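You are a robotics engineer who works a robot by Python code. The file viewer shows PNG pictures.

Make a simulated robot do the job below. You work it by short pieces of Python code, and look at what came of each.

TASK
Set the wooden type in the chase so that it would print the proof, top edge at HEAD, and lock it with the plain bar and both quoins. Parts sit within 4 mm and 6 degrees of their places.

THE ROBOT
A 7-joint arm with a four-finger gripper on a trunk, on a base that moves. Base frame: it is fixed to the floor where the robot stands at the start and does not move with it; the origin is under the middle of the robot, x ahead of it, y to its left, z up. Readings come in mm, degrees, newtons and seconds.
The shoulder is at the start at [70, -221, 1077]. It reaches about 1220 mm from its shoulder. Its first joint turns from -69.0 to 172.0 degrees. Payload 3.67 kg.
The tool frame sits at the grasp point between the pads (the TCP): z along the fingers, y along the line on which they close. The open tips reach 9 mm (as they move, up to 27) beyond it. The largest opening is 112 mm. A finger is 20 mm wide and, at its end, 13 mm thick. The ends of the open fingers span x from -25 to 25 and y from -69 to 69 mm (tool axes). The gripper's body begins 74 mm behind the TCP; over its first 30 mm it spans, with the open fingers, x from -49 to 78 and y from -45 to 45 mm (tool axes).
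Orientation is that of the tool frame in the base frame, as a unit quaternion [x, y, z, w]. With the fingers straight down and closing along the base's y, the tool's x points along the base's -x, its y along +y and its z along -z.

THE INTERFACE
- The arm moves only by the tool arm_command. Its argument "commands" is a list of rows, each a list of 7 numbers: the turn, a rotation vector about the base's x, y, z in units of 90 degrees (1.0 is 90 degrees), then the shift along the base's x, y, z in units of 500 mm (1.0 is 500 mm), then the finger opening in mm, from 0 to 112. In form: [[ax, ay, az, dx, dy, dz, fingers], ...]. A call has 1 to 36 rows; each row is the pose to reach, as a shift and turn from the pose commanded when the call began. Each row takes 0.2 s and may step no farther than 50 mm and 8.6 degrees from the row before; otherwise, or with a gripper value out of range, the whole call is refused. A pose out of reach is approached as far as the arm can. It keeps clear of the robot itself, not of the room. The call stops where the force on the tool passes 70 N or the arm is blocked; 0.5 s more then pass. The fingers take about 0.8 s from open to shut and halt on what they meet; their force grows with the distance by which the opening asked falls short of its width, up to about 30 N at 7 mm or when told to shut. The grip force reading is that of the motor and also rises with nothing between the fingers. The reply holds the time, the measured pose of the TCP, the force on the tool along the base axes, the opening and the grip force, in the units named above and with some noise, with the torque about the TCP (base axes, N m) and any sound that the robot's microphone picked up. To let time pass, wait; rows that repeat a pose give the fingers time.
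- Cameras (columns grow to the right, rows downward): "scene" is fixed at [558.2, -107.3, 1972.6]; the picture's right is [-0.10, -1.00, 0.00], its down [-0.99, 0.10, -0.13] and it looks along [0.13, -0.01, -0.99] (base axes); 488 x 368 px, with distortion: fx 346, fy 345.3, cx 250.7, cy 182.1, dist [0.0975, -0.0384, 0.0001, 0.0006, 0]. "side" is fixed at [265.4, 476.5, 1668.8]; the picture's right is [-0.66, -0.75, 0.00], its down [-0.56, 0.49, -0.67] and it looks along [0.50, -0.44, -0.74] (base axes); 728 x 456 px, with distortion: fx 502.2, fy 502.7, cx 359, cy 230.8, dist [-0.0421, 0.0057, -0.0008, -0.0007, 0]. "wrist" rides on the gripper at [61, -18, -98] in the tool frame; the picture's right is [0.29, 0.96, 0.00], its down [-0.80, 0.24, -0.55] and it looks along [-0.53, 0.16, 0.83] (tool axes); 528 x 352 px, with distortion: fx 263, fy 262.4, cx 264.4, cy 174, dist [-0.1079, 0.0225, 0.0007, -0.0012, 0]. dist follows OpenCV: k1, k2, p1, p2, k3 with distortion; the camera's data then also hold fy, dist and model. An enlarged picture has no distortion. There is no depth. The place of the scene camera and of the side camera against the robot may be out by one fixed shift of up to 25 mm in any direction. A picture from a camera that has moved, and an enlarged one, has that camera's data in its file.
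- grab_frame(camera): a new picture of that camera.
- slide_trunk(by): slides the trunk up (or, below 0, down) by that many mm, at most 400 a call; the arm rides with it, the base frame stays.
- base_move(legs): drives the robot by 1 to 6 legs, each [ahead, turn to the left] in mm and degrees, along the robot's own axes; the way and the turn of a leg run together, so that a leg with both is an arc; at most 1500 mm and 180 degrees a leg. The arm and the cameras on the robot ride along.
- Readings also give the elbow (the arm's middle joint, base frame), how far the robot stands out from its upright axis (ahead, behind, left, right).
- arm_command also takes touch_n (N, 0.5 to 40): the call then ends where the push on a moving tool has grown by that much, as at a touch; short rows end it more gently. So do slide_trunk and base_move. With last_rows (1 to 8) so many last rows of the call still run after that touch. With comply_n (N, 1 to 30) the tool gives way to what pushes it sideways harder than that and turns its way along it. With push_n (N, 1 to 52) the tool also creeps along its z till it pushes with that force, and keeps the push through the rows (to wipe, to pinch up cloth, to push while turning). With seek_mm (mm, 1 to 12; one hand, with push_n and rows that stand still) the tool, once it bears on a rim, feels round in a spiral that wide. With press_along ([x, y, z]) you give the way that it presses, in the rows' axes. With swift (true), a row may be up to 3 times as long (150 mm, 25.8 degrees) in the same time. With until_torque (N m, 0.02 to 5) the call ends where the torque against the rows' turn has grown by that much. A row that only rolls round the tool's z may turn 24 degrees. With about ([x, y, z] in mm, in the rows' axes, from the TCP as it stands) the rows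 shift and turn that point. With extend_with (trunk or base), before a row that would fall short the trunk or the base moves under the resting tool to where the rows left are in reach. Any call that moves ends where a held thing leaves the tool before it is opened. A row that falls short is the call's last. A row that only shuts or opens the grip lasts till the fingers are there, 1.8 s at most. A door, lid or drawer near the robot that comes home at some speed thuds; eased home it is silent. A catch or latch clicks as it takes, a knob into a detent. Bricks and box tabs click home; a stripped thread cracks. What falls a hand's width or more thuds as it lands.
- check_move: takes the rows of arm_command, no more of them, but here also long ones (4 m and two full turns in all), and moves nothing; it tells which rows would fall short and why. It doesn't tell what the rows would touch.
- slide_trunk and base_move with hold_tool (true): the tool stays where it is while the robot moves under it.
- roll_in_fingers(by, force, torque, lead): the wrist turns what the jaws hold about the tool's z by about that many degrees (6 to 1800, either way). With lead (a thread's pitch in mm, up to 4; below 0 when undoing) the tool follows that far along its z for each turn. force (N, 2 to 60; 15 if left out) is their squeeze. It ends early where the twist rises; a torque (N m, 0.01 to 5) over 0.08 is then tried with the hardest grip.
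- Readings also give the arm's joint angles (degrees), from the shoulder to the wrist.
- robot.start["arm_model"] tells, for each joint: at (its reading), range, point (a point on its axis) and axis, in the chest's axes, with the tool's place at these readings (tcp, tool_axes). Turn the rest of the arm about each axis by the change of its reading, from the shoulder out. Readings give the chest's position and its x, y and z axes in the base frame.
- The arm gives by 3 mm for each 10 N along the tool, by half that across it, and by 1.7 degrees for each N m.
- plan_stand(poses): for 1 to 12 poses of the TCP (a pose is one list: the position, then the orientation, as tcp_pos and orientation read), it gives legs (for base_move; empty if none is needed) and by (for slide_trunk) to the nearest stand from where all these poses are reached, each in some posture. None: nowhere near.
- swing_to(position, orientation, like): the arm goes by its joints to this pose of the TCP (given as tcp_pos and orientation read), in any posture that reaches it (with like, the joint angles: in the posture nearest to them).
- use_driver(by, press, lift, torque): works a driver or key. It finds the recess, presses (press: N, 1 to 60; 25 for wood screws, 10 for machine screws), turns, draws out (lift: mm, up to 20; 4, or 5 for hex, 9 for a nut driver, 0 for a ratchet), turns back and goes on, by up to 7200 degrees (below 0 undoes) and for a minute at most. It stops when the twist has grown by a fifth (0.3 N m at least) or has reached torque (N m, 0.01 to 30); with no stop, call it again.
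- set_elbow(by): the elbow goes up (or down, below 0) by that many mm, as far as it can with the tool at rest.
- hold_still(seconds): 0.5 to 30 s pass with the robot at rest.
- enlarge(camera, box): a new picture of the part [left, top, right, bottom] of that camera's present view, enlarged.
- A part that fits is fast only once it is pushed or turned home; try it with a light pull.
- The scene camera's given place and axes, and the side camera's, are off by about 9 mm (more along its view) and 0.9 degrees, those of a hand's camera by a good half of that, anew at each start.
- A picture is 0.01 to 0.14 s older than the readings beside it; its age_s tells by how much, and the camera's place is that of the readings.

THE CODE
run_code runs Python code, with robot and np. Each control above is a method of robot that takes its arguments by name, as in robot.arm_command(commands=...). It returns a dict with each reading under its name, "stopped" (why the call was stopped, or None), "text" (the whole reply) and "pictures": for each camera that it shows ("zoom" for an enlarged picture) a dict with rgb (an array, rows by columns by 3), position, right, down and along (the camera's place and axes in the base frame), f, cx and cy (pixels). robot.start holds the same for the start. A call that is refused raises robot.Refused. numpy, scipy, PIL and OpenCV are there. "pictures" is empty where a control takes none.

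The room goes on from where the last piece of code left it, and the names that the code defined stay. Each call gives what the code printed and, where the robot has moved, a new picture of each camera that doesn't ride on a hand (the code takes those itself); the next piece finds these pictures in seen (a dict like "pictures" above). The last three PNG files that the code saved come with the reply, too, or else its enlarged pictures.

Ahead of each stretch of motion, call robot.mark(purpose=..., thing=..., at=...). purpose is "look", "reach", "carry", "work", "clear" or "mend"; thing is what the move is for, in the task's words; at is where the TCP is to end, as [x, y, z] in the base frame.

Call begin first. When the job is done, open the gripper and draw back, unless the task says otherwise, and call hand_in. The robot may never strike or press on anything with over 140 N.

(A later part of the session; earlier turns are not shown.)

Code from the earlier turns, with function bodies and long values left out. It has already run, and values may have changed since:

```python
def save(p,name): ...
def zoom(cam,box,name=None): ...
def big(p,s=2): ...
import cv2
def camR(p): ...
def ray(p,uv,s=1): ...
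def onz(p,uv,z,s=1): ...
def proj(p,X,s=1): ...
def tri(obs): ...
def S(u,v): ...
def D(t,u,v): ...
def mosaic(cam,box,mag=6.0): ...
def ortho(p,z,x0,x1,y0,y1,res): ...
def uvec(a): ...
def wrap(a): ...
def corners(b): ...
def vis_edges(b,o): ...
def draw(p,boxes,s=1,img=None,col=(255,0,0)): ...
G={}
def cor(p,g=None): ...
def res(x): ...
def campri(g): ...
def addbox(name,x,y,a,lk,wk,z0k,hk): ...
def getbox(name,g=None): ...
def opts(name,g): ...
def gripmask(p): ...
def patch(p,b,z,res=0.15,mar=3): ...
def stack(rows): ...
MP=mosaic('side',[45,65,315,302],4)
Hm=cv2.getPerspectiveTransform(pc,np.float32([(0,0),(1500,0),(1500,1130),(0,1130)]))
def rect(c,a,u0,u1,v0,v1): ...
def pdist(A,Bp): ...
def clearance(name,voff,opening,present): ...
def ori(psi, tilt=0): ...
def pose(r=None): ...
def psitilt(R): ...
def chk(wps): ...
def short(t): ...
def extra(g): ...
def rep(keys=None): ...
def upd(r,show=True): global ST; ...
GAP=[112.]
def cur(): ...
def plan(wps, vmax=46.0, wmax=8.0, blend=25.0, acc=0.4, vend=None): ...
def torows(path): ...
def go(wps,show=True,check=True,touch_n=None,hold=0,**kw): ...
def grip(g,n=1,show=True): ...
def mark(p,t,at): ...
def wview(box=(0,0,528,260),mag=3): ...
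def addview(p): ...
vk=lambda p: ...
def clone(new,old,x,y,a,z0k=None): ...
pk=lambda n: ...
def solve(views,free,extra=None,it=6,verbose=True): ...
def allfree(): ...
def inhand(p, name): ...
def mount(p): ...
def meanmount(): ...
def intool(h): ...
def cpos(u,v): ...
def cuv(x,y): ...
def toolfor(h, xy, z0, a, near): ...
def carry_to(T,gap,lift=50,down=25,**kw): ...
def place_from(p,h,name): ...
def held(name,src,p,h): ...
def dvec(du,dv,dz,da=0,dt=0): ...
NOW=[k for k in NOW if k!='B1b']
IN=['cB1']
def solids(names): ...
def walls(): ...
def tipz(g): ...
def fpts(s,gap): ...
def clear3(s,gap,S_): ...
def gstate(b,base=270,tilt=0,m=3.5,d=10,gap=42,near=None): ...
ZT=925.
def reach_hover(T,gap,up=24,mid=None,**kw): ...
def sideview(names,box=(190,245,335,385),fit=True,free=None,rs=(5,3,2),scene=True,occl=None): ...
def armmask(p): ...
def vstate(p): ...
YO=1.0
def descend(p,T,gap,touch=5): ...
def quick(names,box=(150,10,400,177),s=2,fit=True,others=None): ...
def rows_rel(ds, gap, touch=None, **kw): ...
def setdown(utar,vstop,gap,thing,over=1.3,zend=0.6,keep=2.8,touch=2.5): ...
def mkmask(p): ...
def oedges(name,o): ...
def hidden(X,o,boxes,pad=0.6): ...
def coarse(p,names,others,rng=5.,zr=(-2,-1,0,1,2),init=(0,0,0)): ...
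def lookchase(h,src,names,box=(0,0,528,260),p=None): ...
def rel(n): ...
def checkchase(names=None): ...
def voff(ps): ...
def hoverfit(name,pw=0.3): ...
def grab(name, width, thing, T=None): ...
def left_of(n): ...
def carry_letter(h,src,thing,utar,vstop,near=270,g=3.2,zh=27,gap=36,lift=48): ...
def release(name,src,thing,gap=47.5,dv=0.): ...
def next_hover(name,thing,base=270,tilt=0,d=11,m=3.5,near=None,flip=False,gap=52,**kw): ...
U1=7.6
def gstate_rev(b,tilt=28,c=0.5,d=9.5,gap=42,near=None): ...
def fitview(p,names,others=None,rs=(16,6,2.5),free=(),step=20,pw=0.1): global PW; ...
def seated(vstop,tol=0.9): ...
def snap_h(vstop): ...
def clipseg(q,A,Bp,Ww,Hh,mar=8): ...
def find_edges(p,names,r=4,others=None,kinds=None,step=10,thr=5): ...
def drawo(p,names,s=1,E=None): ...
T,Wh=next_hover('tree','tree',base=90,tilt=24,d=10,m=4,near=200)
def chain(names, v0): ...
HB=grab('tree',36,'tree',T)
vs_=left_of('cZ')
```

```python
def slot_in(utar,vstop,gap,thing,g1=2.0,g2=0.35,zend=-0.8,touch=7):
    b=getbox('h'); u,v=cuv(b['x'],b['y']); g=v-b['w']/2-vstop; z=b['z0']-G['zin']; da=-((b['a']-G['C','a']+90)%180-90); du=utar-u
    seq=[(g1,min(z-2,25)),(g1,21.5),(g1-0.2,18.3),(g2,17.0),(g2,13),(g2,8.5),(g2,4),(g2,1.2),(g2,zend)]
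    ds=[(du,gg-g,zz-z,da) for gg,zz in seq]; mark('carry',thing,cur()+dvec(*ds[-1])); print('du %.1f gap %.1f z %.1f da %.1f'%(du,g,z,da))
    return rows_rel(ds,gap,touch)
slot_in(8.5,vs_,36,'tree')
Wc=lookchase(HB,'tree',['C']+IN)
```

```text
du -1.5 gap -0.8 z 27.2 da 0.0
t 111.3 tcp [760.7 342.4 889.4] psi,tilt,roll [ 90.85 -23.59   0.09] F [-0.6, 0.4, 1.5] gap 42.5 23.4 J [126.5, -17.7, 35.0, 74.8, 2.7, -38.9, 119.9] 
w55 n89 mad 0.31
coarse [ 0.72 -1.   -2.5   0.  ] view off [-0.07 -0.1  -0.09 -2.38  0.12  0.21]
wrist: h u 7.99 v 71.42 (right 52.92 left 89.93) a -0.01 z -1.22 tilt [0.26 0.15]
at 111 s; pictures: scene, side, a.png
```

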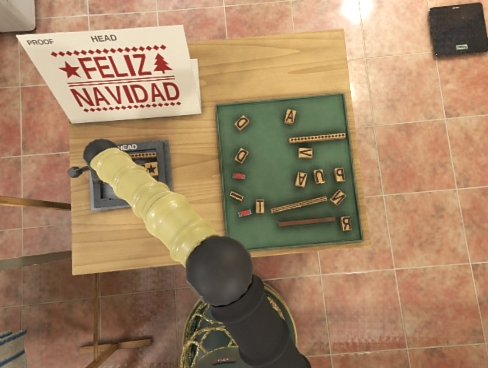

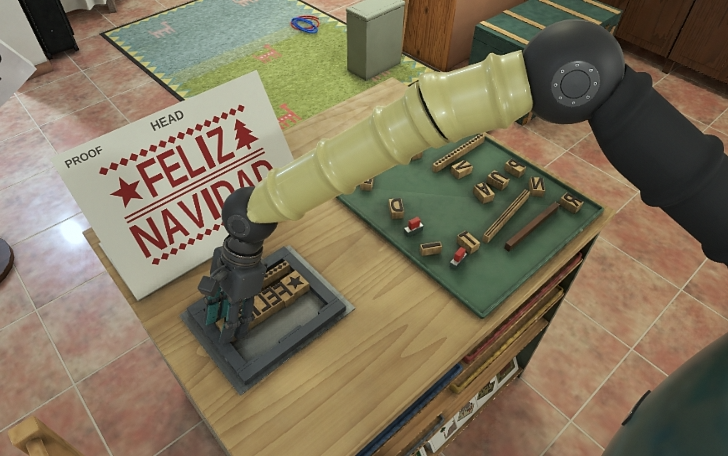

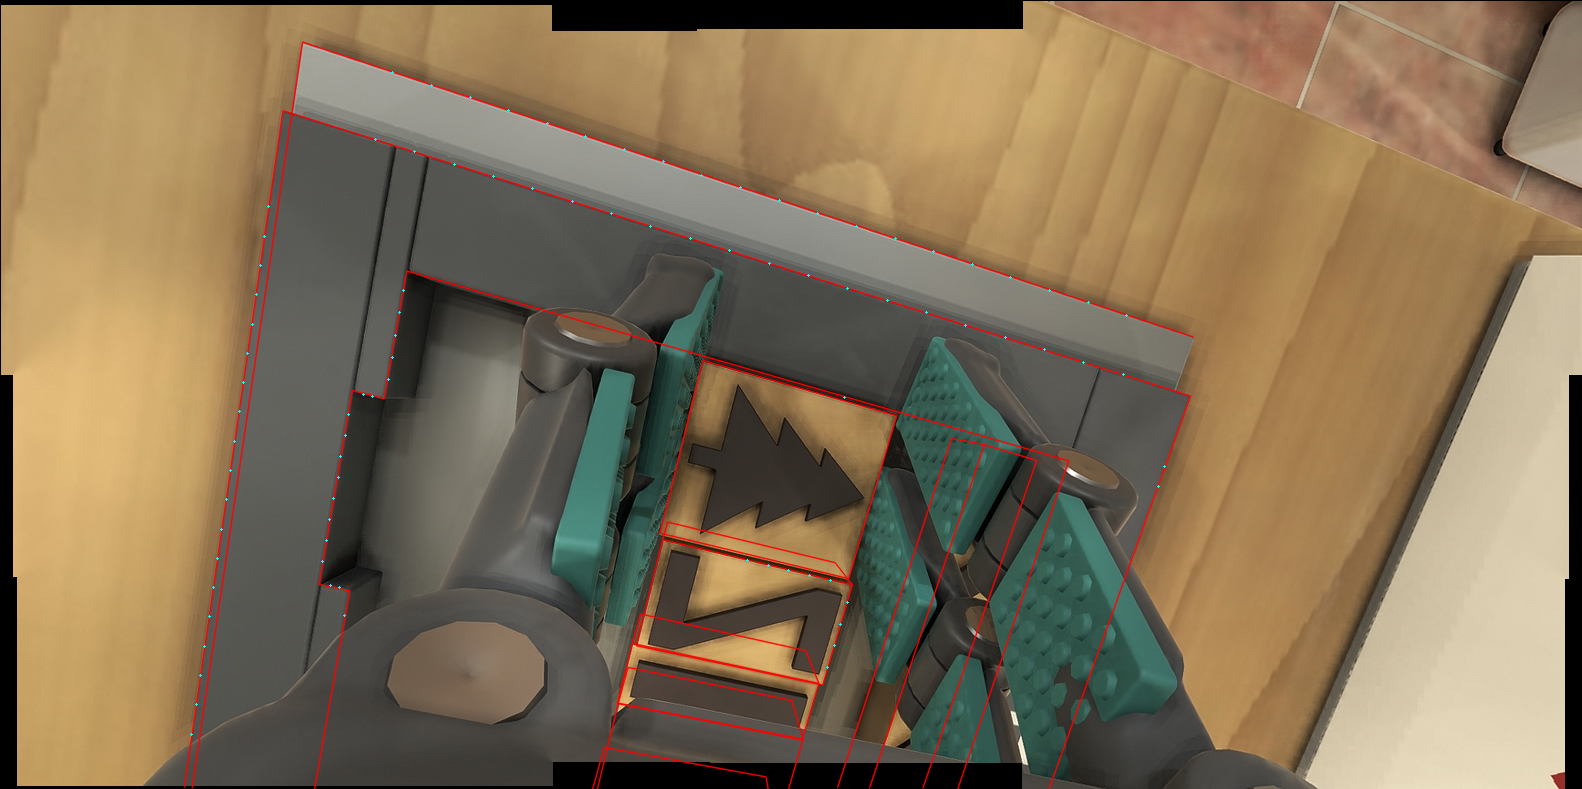

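```python
def bstate(b,base,v=0,d=11,near=None,gap=13):
    ps=base+b['a']; ps=ps%360 if near is None else near+wrap(ps-near)
    k=np.r_[np.array([b['x'],b['y']])+uvec(b['a']+90)*v,b['z1']-d]
    return np.r_[k-ori(ps,0).apply([0,YO,tipz(gap)]),ps,0]
release('ctree','tree','tree')
T=bstate(getbox('rule'),90,near=90); print(T,clear3(T,24,solids([k for k in NOW if k!='rule'])))
mark('reach','double rule',T); reach_hover(T-voff(T[3]),24); Wh=hoverfit('rule'); vs=checkchase(); chain(['cstar','cF','cE','cL','cI1','cZ','ctree'],-90.85)
```

```text
t 111.9 tcp [760.7 342.1 887. ] psi,tilt,roll [ 90.83 -23.67   0.01] F [0.4, -0.5, 0.9] gap 47.3 0.0 J [126.4, -17.7, 35.0, 74.8, 2.7, -38.8, 119.9]  ('mean force', [0.04, 0.25, 0.8])
[ 604.35 -261.02  880.33   97.9     0.  ] [('bar', 21.6), ('A2', 26.8)]
t 116.0 tcp [ 606.4 -261.5  905.3] psi,tilt,roll [97.87  0.14 -0.33] F [0.2, -1.2, 0.9] gap 24.1 0.1 J [153.1, 11.4, 2.2, 123.3, -21.8, -31.8, 97.8] 
w56 n108 mad 0.15
coarse [ 0.83 -1.   -1.5   0.  ] view off [-0.05  0.    0.03 -2.58  0.93  0.96] points on rule 24
si57 n246 mad 0.17; sc58 n168 mad 0.21
cB1 u 54.37 v -0.87 (right -90.76 left 89.01) a -0.93 z 0.00
cstar u 5.76 v -72.27 (right -90.81 left -53.73) a -0.02 z 0.00
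cF u 2.98 v -42.36 (right -53.87 left -30.86) a -0.04 z 0.00
cE u 7.19 v -22.18 (right -33.85 left -10.52) a -0.73 z 0.00
cL u 8.15 v 3.28 (right -7.85 left 14.41) a 0.64 z 0.00
cI1 u 7.95 v 17.25 (right 10.19 left 24.31) a -0.06 z 0.00
cZ u 8.85 v 40.28 (right 28.23 left 52.33) a -0.33 z 0.00
ctree u 7.72 v 71.43 (right 52.93 left 89.93) a 0.12 z 0.00
at 116 s; pictures: scene, side, a.png, b.png
```

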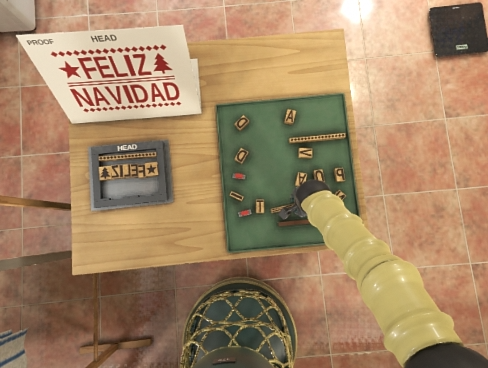

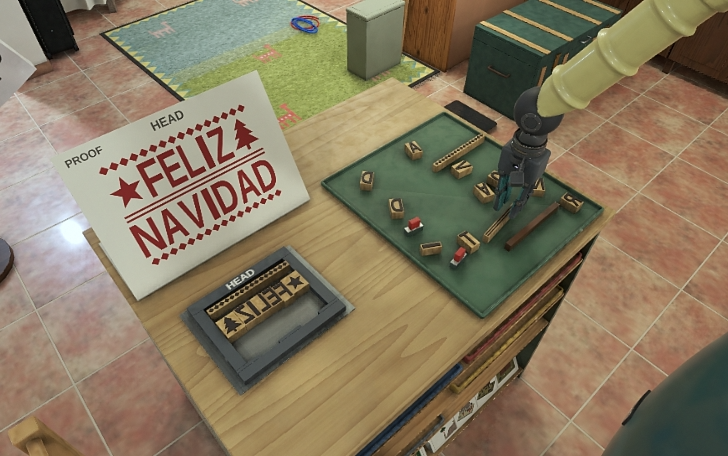

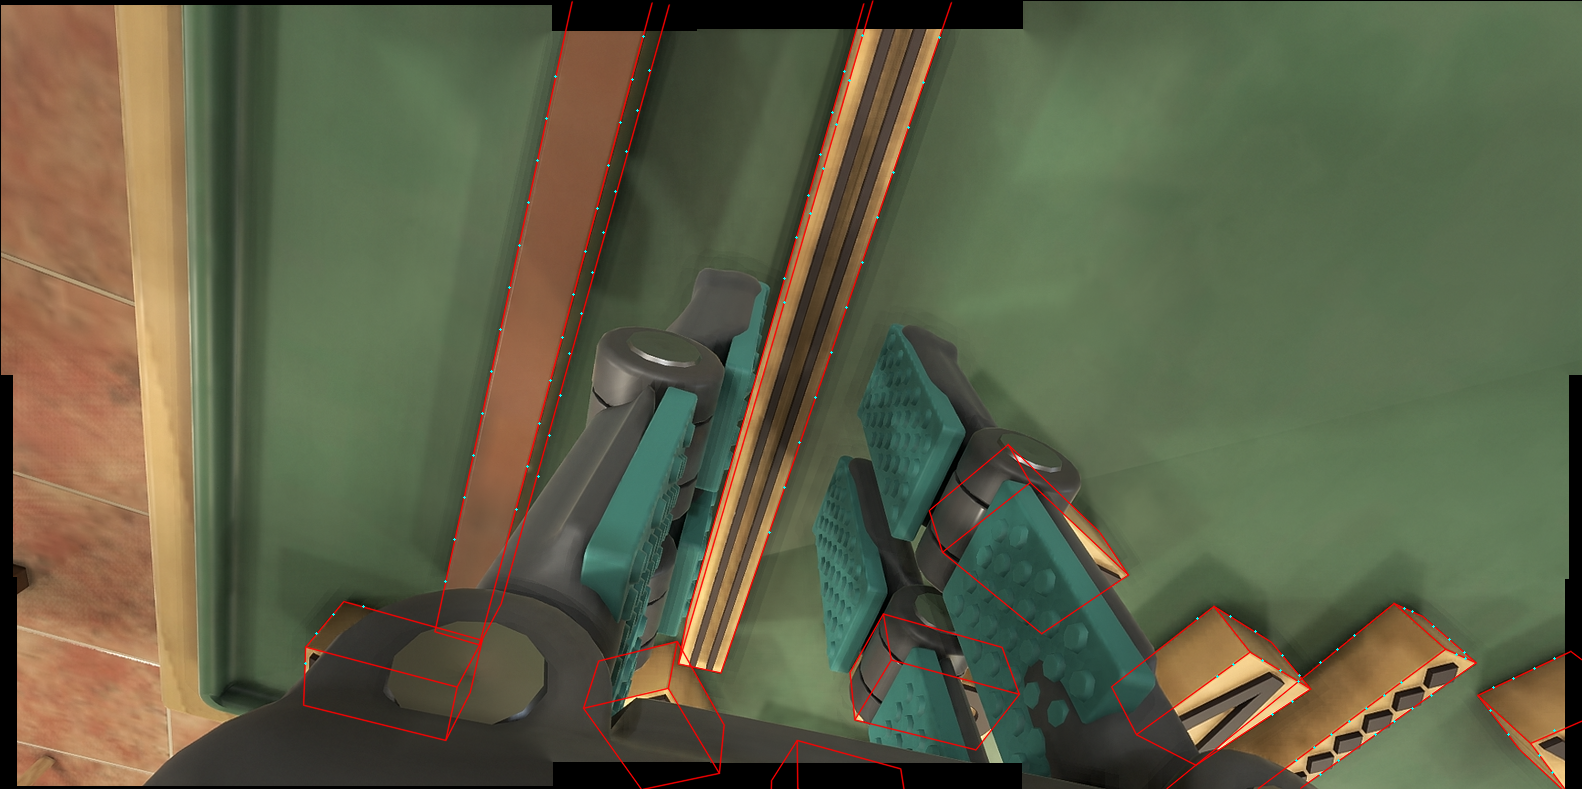

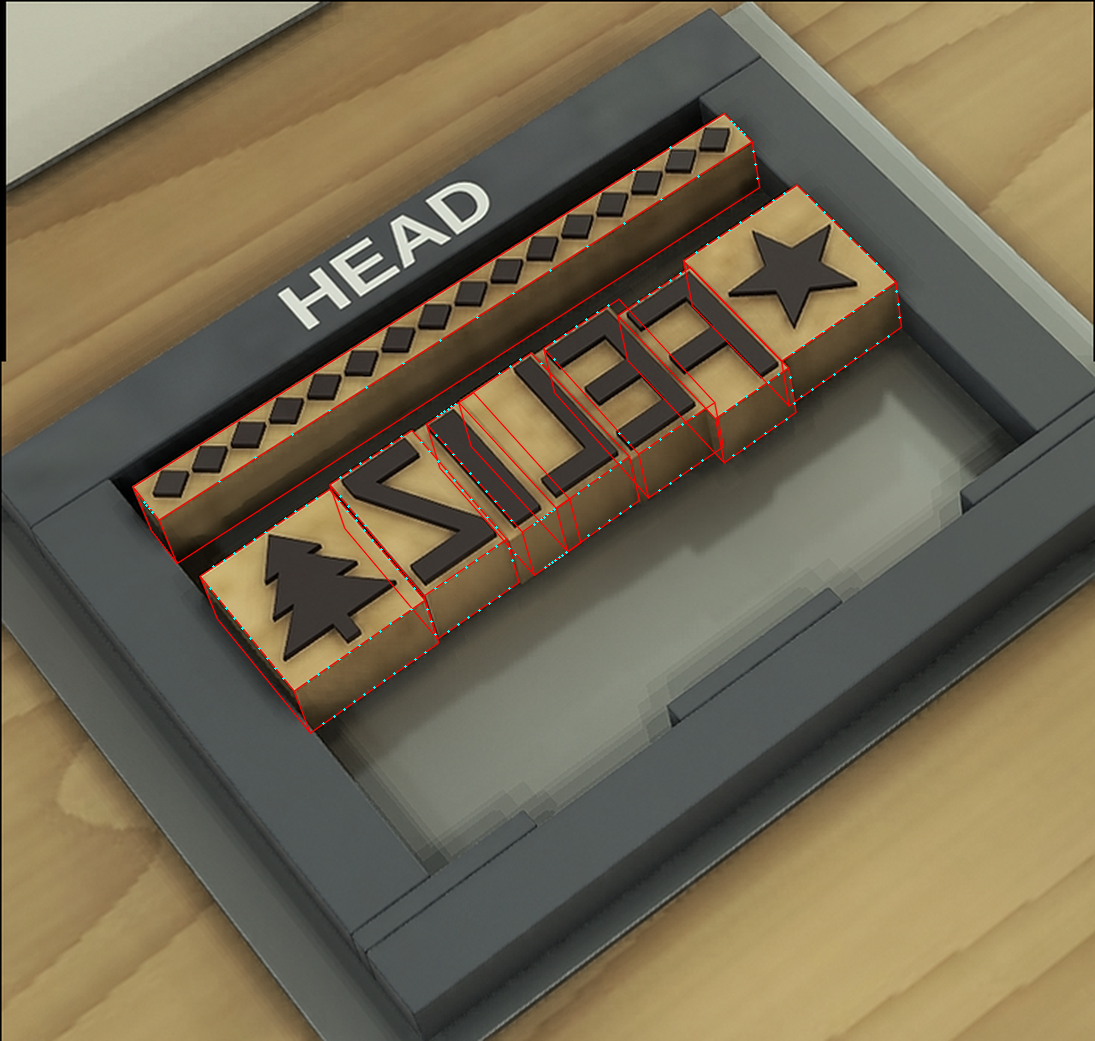

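```python
mark('reach','double rule',T); descend(Wh,T,24); HB=grab('rule',7,'double rule',T)
UR=-36.6
def carry_bar(h,src,thing,utar,near,zh=21,lift=48,gap=7):
    T,ro=toolfor(h,cpos(utar,0),G['zin']+zh,G['C','a'],near); T=T-voff(T[3]); print('target',T,'roll',round(ro,2))
    mark('carry',thing,T); carry_to(T,gap,lift=lift,down=22)
    return lookchase(h,src,['C']+IN)
def fixedfit(name='h',zfree=True,save_='b.png'):
    vs=sideview([name],free=pk(name)+([(name,'z')] if zfree else []),rs=(5,3,2),occl=IN); print('fixed:',rel(name))
    a=drawo(vs[0],[name],1.5,vs[0]['E']); b=drawo(vs[1],[name],1.5,vs[1]['E']); save(np.hstack([a[:1000],np.pad(b,((0,max(0,min(1000,a.shape[0])-b.shape[0])),(0,0),(0,0)))[:1000]]),save_); return vs
Wc=carry_bar(HB,'rule','double rule',UR,90); vs=fixedfit()
```

```text
delta [ -1.33  -0.59 -24.3    0.12   0.05]
t 117.9 tcp [ 604.1 -262.4  880.4] psi,tilt,roll [97.87  0.1   0.24] F [0.1, -0.4, -0.9] gap 24.1 0.1 J [150.9, 10.7, 1.5, 124.0, -22.0, -28.2, 97.8] 
w59 n66 mad 0.25
before closing: points 30 off [-0.3  -0.3   0.85 -0.09  0.17]
t 118.6 tcp [ 604.7 -264.3  879.5] psi,tilt,roll [97.87 -0.06  0.25] F [-0.5, 0.1, 0.8] gap 12.6 22.7 J [150.8, 10.8, 1.5, 123.9, -22.0, -28.2, 97.8]  ('mean force', [0.03, 0.28, 0.13])
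w60 n43 mad 0.12
w60 n62 mad 0.20
moved [-0.23 -0.03 -0.09] in tool [ 0.93  0.88 35.4 ]
target [718.81 265.98 899.79  90.75   0.08] roll 0.13
t 122.4 tcp [718.6 267.8 901.5] psi,tilt,roll [91.13  0.41  0.08] F [0.2, -0.6, -1.0] gap 12.6 22.4 J [130.4, -16.8, 39.6, 79.8, -25.2, -54.5, 142.6] 
w61 n166 mad 0.35
coarse [ 0.7 -0.5 -2.   0. ] view off [-0.03 -0.01  0.02 -2.07  0.6   1.07]
wrist: h u -35.71 v 0.19 (right -89.84 left 90.22) a 0.32 z 21.18 tilt [-0.13 -0.29]
si62 n40 mad 0.32; sc63 n11 mad 0.13
fixed: h u -35.99 v 0.22 (right -89.81 left 90.25) a 0.45 z 21.08
at 122 s; pictures: scene, side, c.png, a.png, b.png
```

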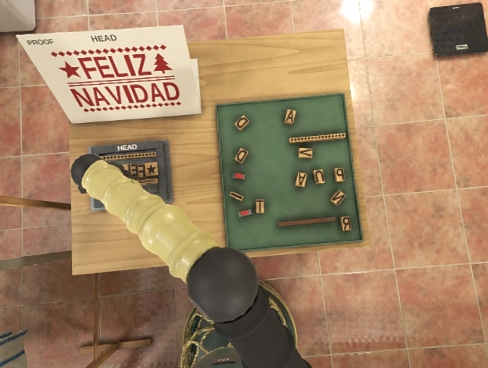

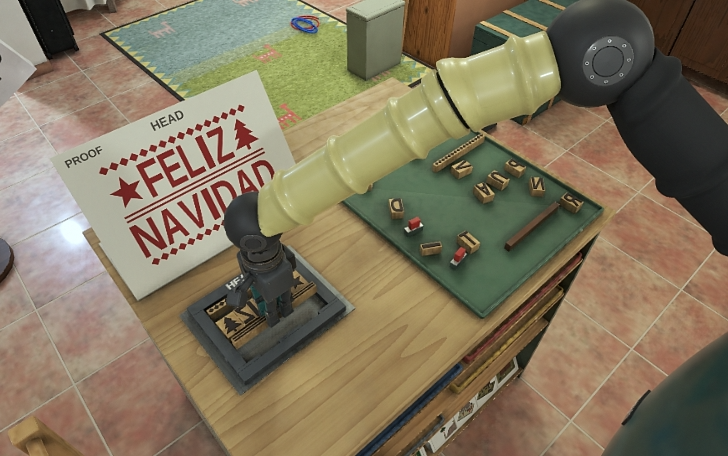

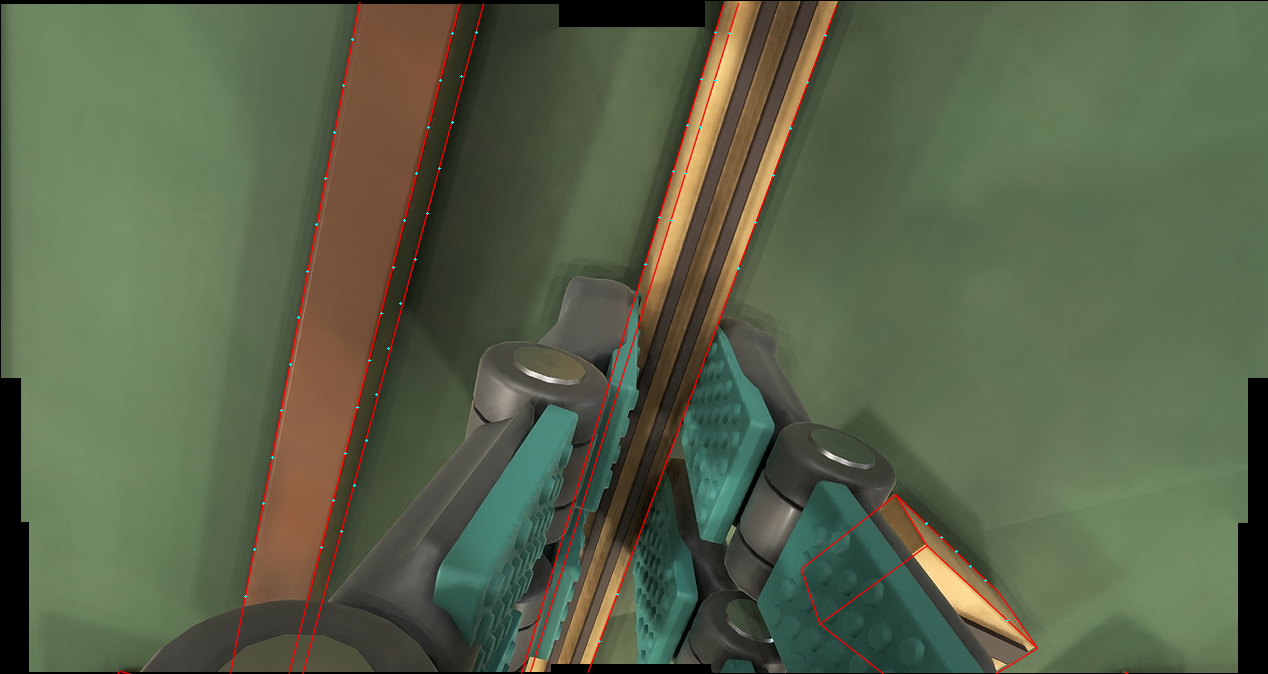

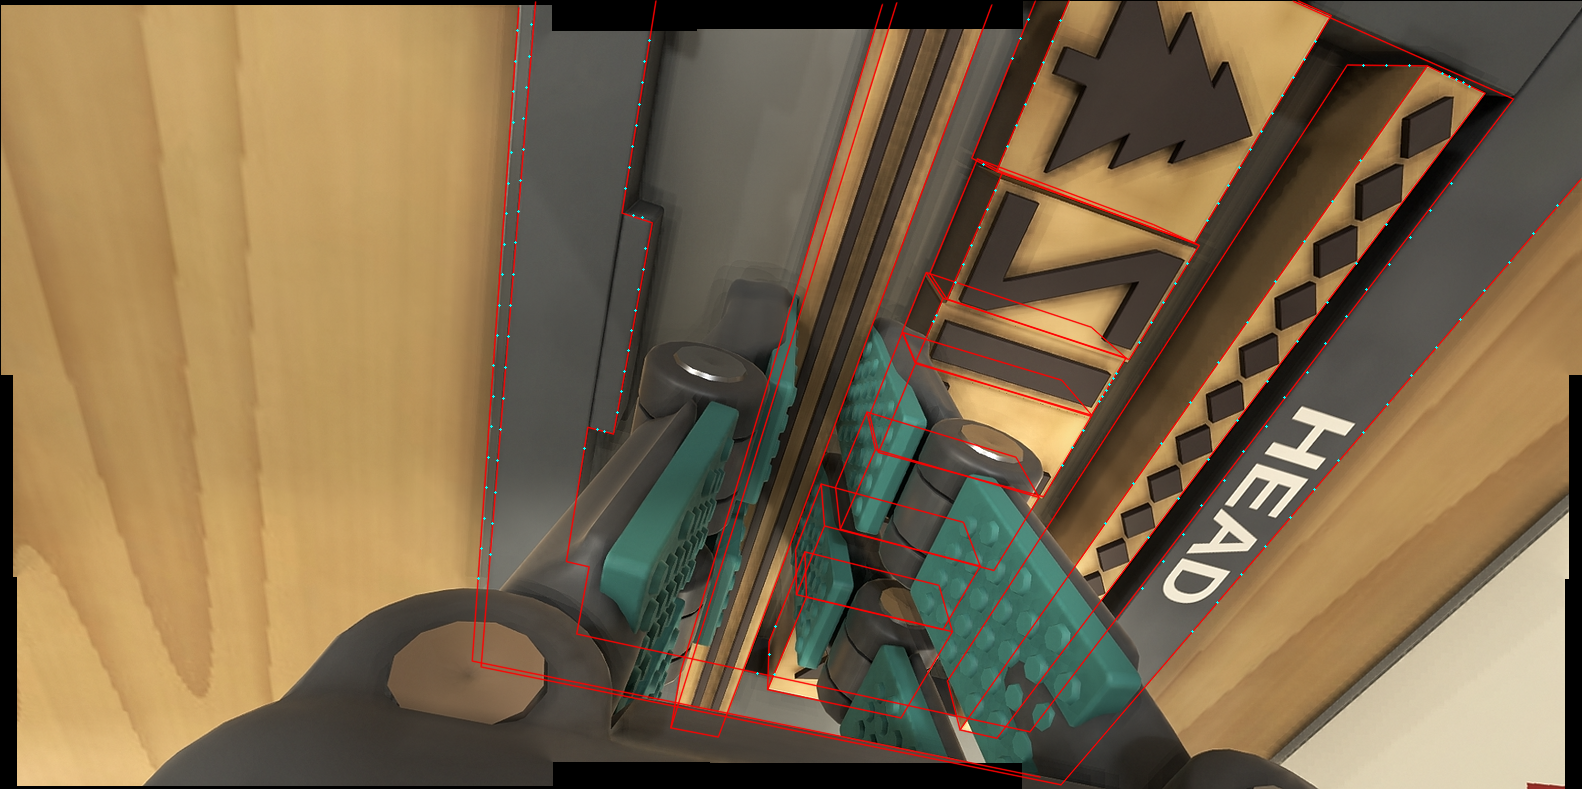

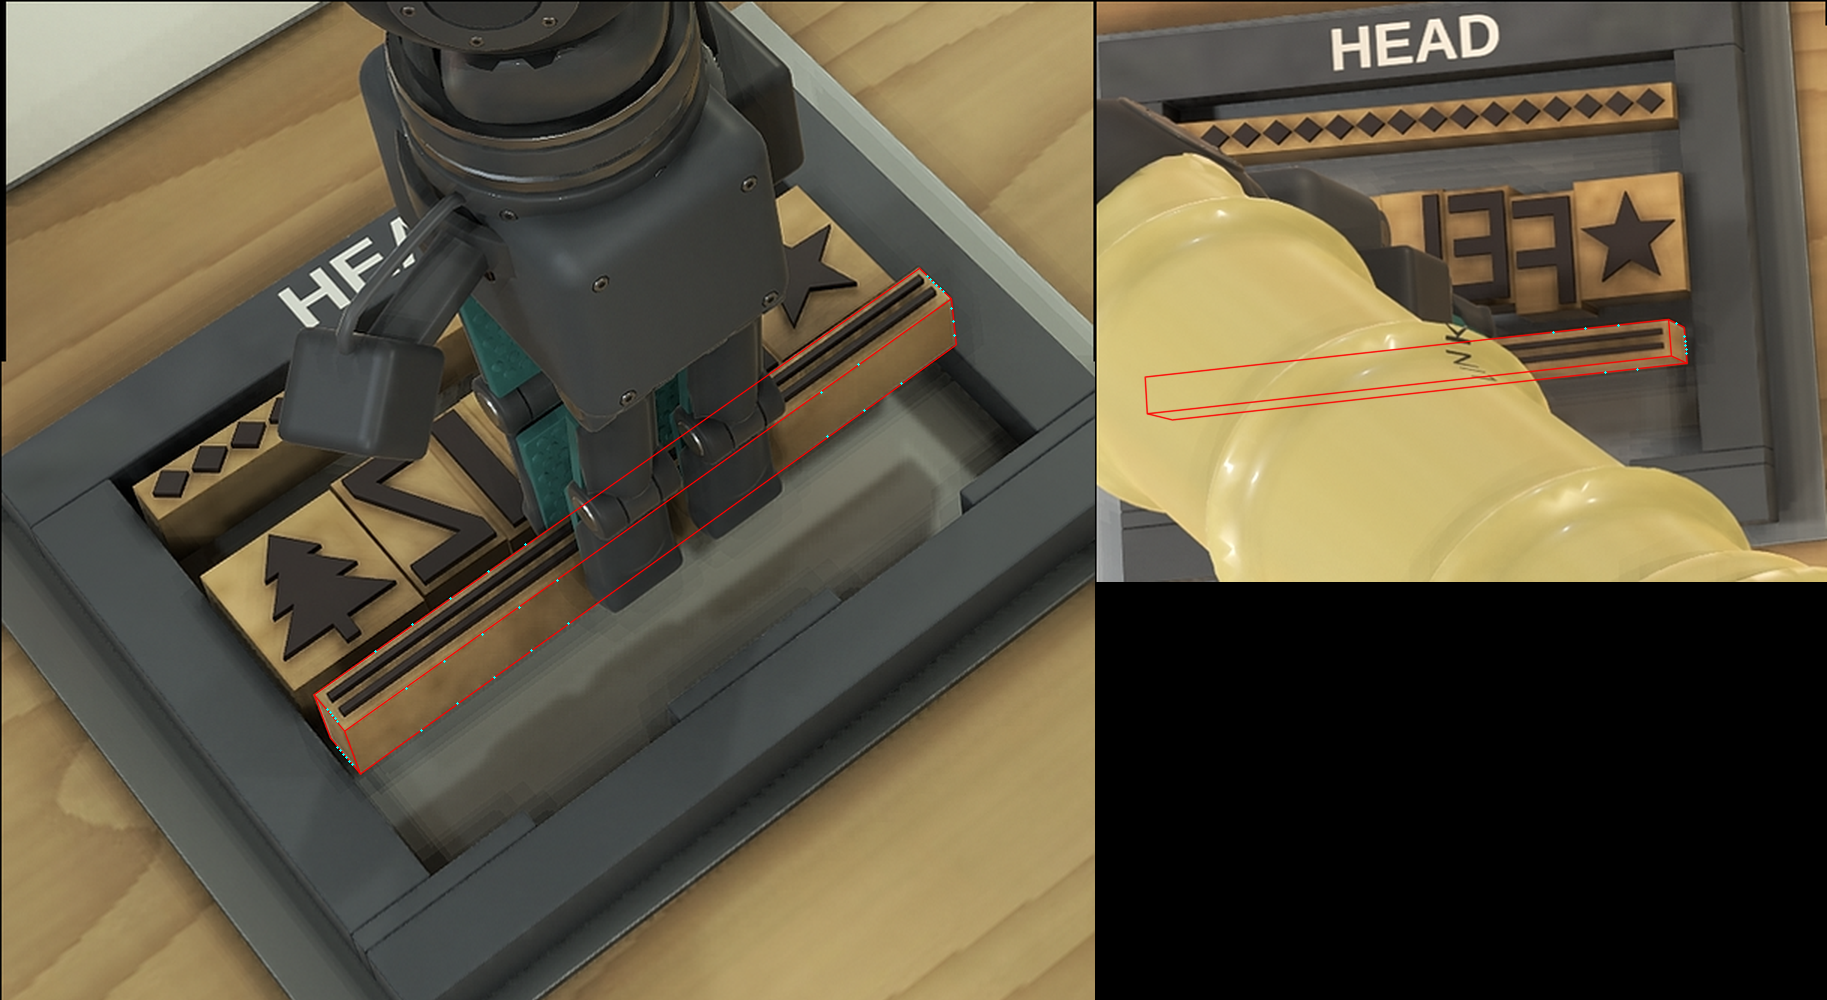

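```python
def bar_in(utar,thing,zend=-0.8,touch=4,gap=7,dvb=0.):
    b=getbox('h'); u,v=cuv(b['x'],b['y']); z=b['z0']-G['zin']; da=-((b['a']-G['C','a']+90)%180-90); du=utar-u
    zs=np.r_[np.arange(z-2.5,zend+2,-4.5),zend]; ds=[(du,-v+dvb,zz-z,da) for zz in zs]; mark('carry',thing,cur()+dvec(*ds[-1])); print('du %.1f dv %.1f z %.1f da %.1f'%(du,-v,z,da))
    return rows_rel(ds,gap,touch)
bar_in(-36.4,'double rule',dvb=0.1)
Wc=lookchase(HB,'rule',['C']+IN)
```

```text
du -0.4 dv -0.2 z 21.1 da -0.5
t 124.3 tcp [719.1 267.5 878.6] psi,tilt,roll [90.65  0.32 -0.  ] F [-0.3, 0.1, 1.2] gap 12.6 22.5 J [129.3, -17.5, 38.4, 80.0, -25.0, -52.8, 142.8] STOP: stopped in row 5: the force on the tool changed by as much as was asked; the commanded pose now lies on the row's line, as far along as the tool got
w64 n159 mad 0.43
coarse [ 0.68  0.5  -2.   -1.  ] view off [-0.07  0.04 -0.12 -1.27  0.03 -0.81]
wrist: h u -35.08 v -0.89 (right -90.92 left 89.14) a -0.16 z 0.18 tilt [-0.24 -0.21]
at 124 s; pictures: scene, side, a.png
```

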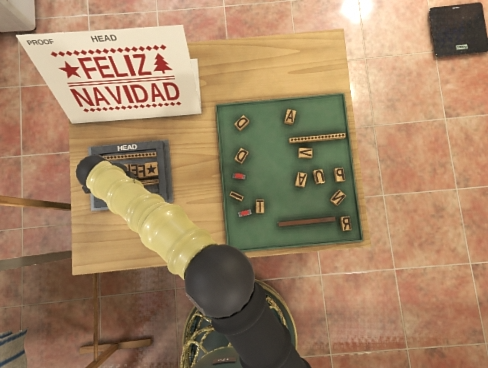

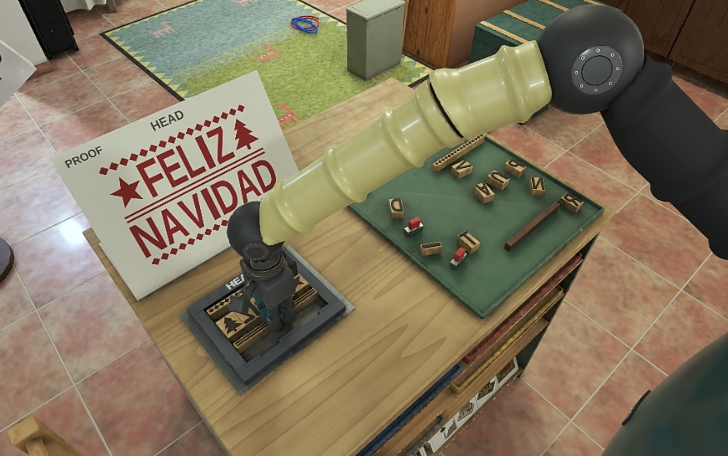

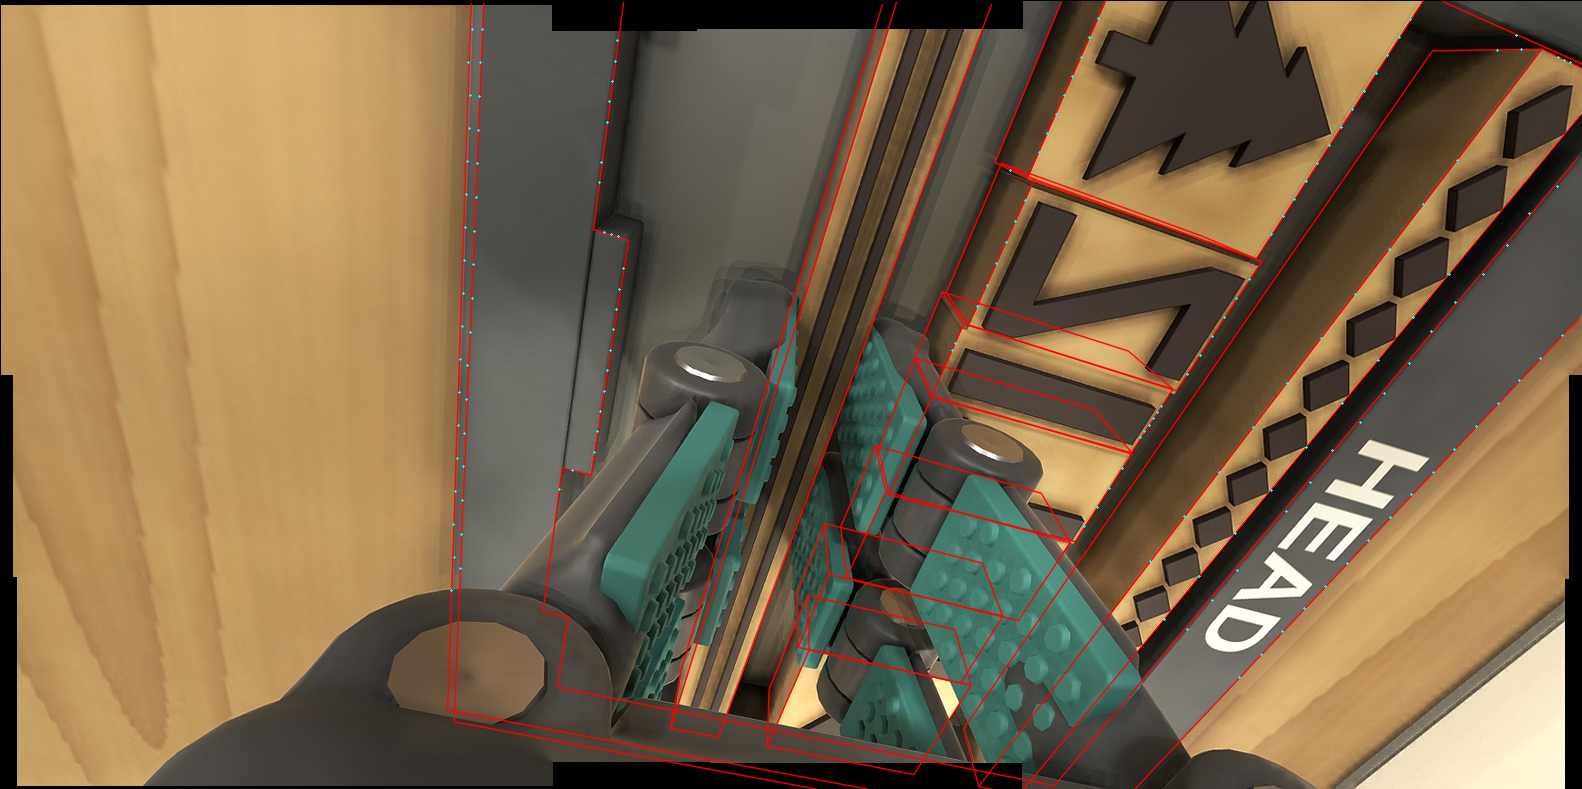

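```python
vs0=vstate(Wc); release('crule','rule','double rule',gap=17.5)
s=cur(); off=s-vs0; off[3]=0; off[4]=0
def at(u,v,ztip,ps,gap=1):
    R=ori(ps,0); return np.r_[np.r_[cpos(u,v),G['zin']+ztip]-R.apply([0,YO,tipz(gap)]),ps,0]
ps=90+G['C','a']; base_u=cuv(*vs0[:2])
A=at(-57.2,0,28,ps); Bq=at(-57.2,0,4,ps); E_=at(-6.5,0,4,ps); print(vs0,A,Bq,E_)
mark('work','type pushed up to HEAD',E_)
go([(s[0],s[1],A[2]+off[2],s[3],0,17.5),(*(A+off),2),(*(Bq+off),1)],touch_n=5,blend=[4,4],vmax=9,acc=0.7)
Wc=lookchase(None,None,['C']+IN); v_=vstate(Wc); print('finger middle',cuv(*(v_[:3]+ori(v_[3],v_[4]).apply([0,YO,26]))[:2]),'tip height',v_[2]-tipz(1)-G['zin'])
```

```text
t 125.1 tcp [719.3 267.4 878.3] psi,tilt,roll [90.65  0.32 -0.  ] F [0.3, 0.2, -0.6] gap 17.1 0.0 J [129.2, -17.5, 38.4, 80.0, -25.0, -52.8, 142.8]  ('mean force', [-0.43, 0.04, 0.18])
[718.9  267.82 879.37  90.59   0.29] [696.57 269.16 897.48  90.74   0.  ] [696.57 269.16 873.48  90.74   0.  ] [747.27 269.82 873.48  90.74   0.  ]
t 128.0 tcp [695.3 268.4 871.4] psi,tilt,roll [90.65 -0.24 -0.08] F [0.3, 0.4, -0.2] gap 0.0 21.7 J [130.8, -17.6, 38.8, 83.7, -24.6, -50.0, 144.1] 
w65 n144 mad 0.32
coarse [ 0.75 -1.   -1.5   0.  ] view off [-0.15  0.06 -0.03 -2.71  0.54  0.56]
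finger middle [-57.69   0.29] tip height 2.953067457514294
at 128 s; pictures: scene, side, a.png
```

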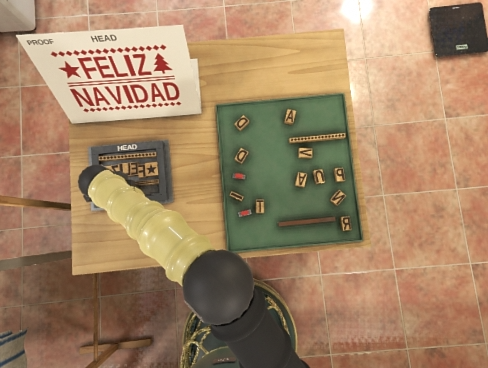

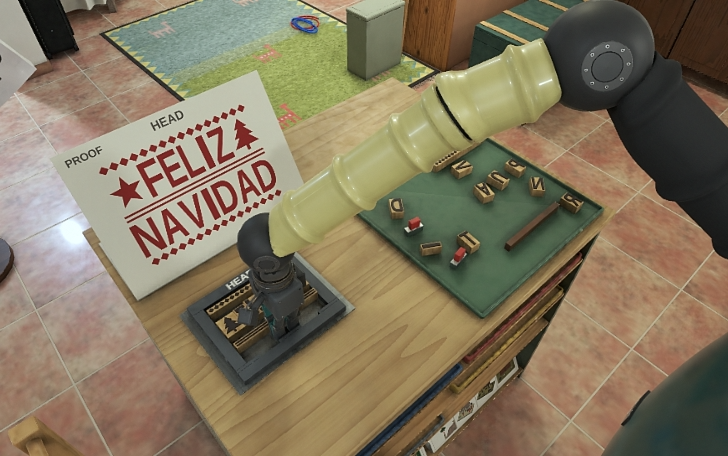

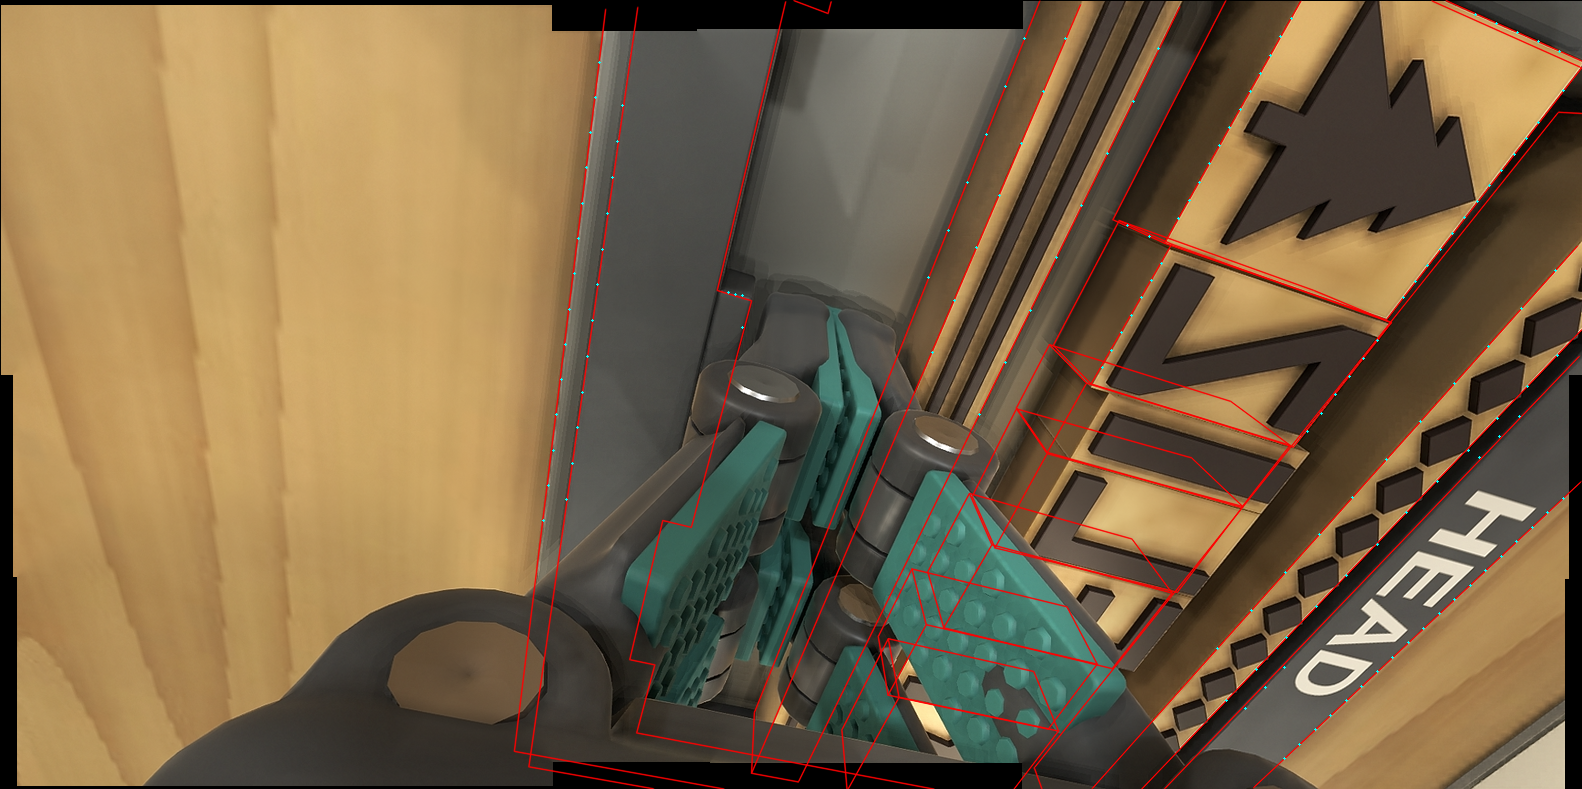

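```python
ds=[(d,0,0.5) for d in list(np.arange(3,44,4.9))+[45.5,47.5,49,50.5,52]]
mark('work','type pushed up to HEAD',cur()+dvec(*ds[-1])); rows_rel(ds,1,touch=9)
u_=G['Ch']
def setu(n,u,a=0):
    b=getbox(n); _,v=cuv(b['x'],b['y']); G[n,'x'],G[n,'y']=cpos(u,v); G[n,'a']=G['C','a']+a
setu('cB1',u_-6.35); ROW1=['cstar','cF','cE','cL','cI1','cZ','ctree']
for n in ROW1: setu(n,u_-12.7-21.15)
setu('crule',u_-12.7-42.3-6.37)
Wc=lookchase(None,None,['C']+IN); v_=vstate(Wc); print('finger middle',cuv(*(v_[:3]+ori(v_[3],v_[4]).apply([0,YO,26]))[:2]))
```

```text
t 131.2 tcp [747.6 268.7 873.7] psi,tilt,roll [90.65 -0.24 -0.08] F [-3.3, 0.0, -0.1] gap 0.0 22.2 J [126.6, -17.6, 37.5, 75.5, -25.0, -54.4, 140.8] 
w66 n93 mad 0.29
coarse [ 0.79 -0.5  -2.5  -1.  ] view off [-0.03 -0.01  0.01 -1.81 -0.2  -0.26]
finger middle [-6.58  0.22]
at 131 s; pictures: scene, side, a.png
```

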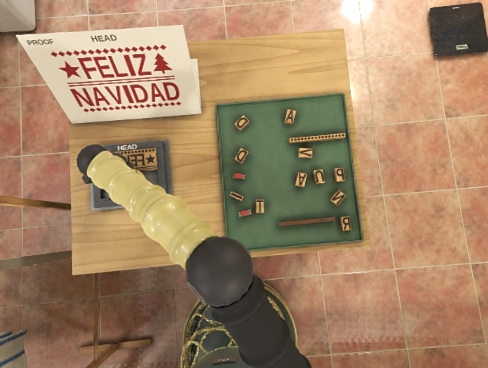

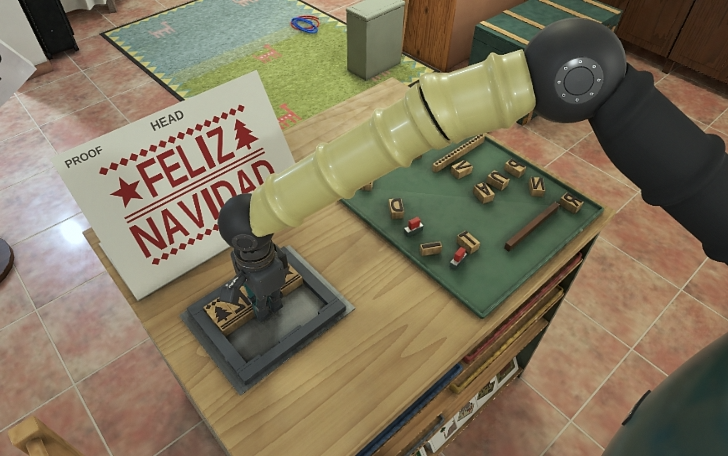

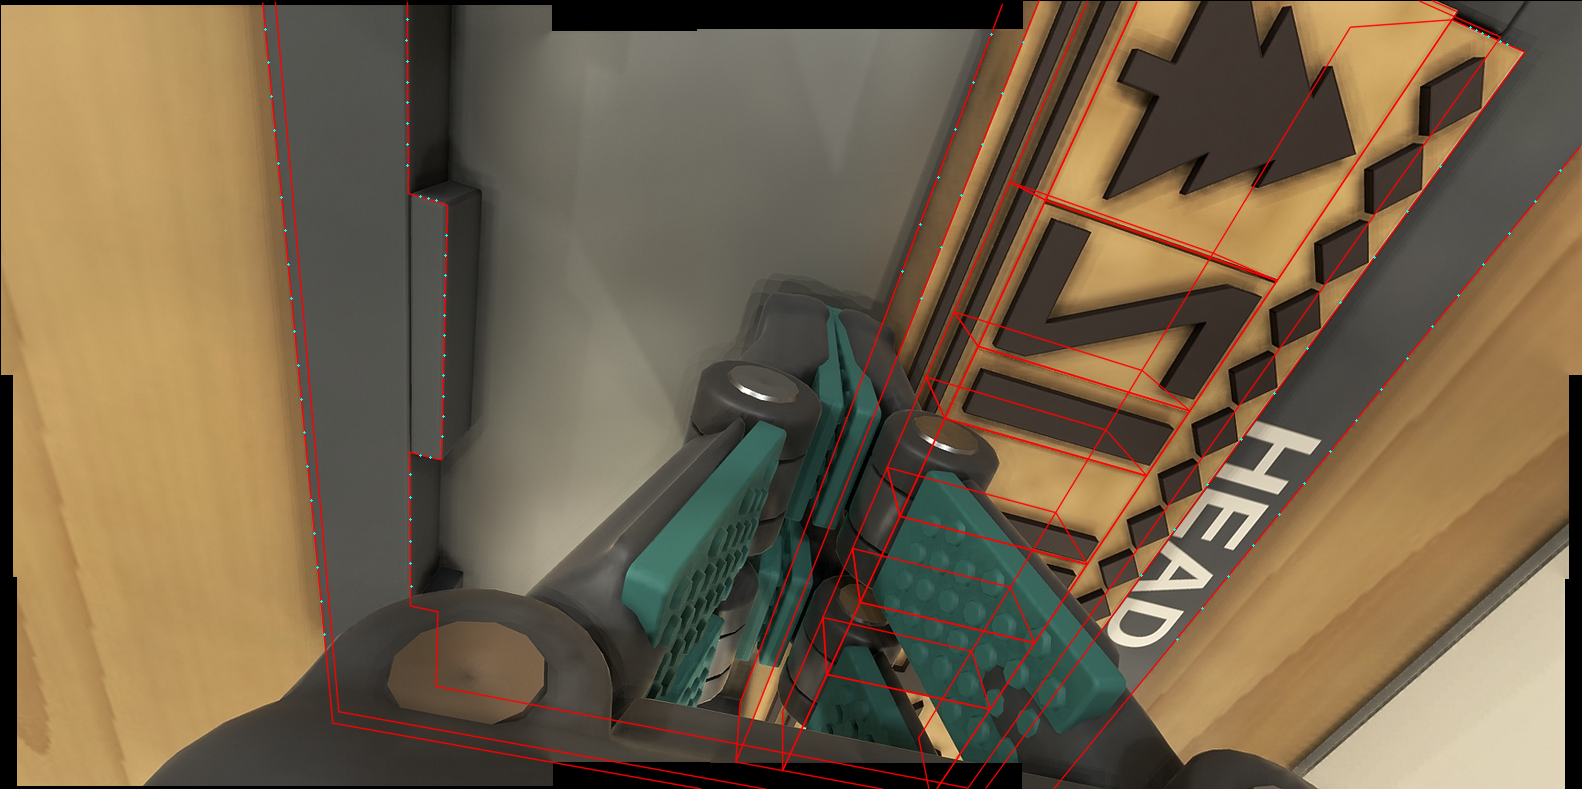

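```python
def reach_hover(T,gap,up=24,mid=None,back=0.,**kw):
    s=cur(); H=T+[0,0,up,0,0]; zc_=max(ZT,H[2]+15,s[2]+30); s1=s+dvec(-back,0,0)
    w=([(s1[0],s1[1],s[2]+1.5,s[3],s[4],GAP[0])] if back>1 else [])+[(s1[0],s1[1],zc_,s[3],s[4],GAP[0])]+([(*m_,gap) for m_ in mid] if mid else [])+[(H[0],H[1],zc_,H[3],H[4],gap),(*H,gap)]
    return go(w,blend=([2] if back>1 else [])+[20]+[80]*len(mid or [])+[18],**kw)
def checkchase(names=None):
    names=names or IN[-1:]; vs=sideview(names)
    for n in names: print(rel(n))
    save(drawo(vs[0],IN,1.5,vs[0]['E']),'b.png'); return vs
T,Wh=next_hover('N','letter N',tilt=24,d=10,m=3.5,near=220,back=6); vs=checkchase(['crule'])
b=getbox('N'); save(np.hstack([patch(Wh,b,b['z1']+3,0.06,1.5)[:,::-1],patch(Wh,dict(b,a=b['a']+180),b['z1']+3,0.06,1.5)[:,::-1],cv2.resize(cv2.warpPerspective(MP['rgb'],Hm,(1500,1130),flags=cv2.INTER_CUBIC)[615:910,170:365],(500,patch(Wh,b,b['z1']+3,0.06,1.5).shape[0]),interpolation=cv2.INTER_CUBIC)]).copy(),'c.png')
```

```text
grasp [ 620.97 -383.75  889.03  222.62   24.  ] [('P', 6.2), ('bar', 24.4)]
t 136.3 tcp [ 619.7 -384.7  913. ] psi,tilt,roll [222.62  24.28   0.29] F [-0.3, 0.4, -0.6] gap 52.2 0.0 J [161.4, 66.9, 10.8, 124.2, -73.3, -46.5, -6.5] 
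w67 n136 mad 0.40
coarse [ 0.68  1.   -0.5  -2.  ] view off [ 0.1  -0.28 -0.1   3.02 -0.72 -0.15] points on N 30
si68 n43 mad 0.17; sc69 n39 mad 0.14
crule u 10.76 v -0.29 (right -90.32 left 89.75) a 0.00 z 0.00
at 136 s; pictures: scene, side, a.png, b.png, c.png
```

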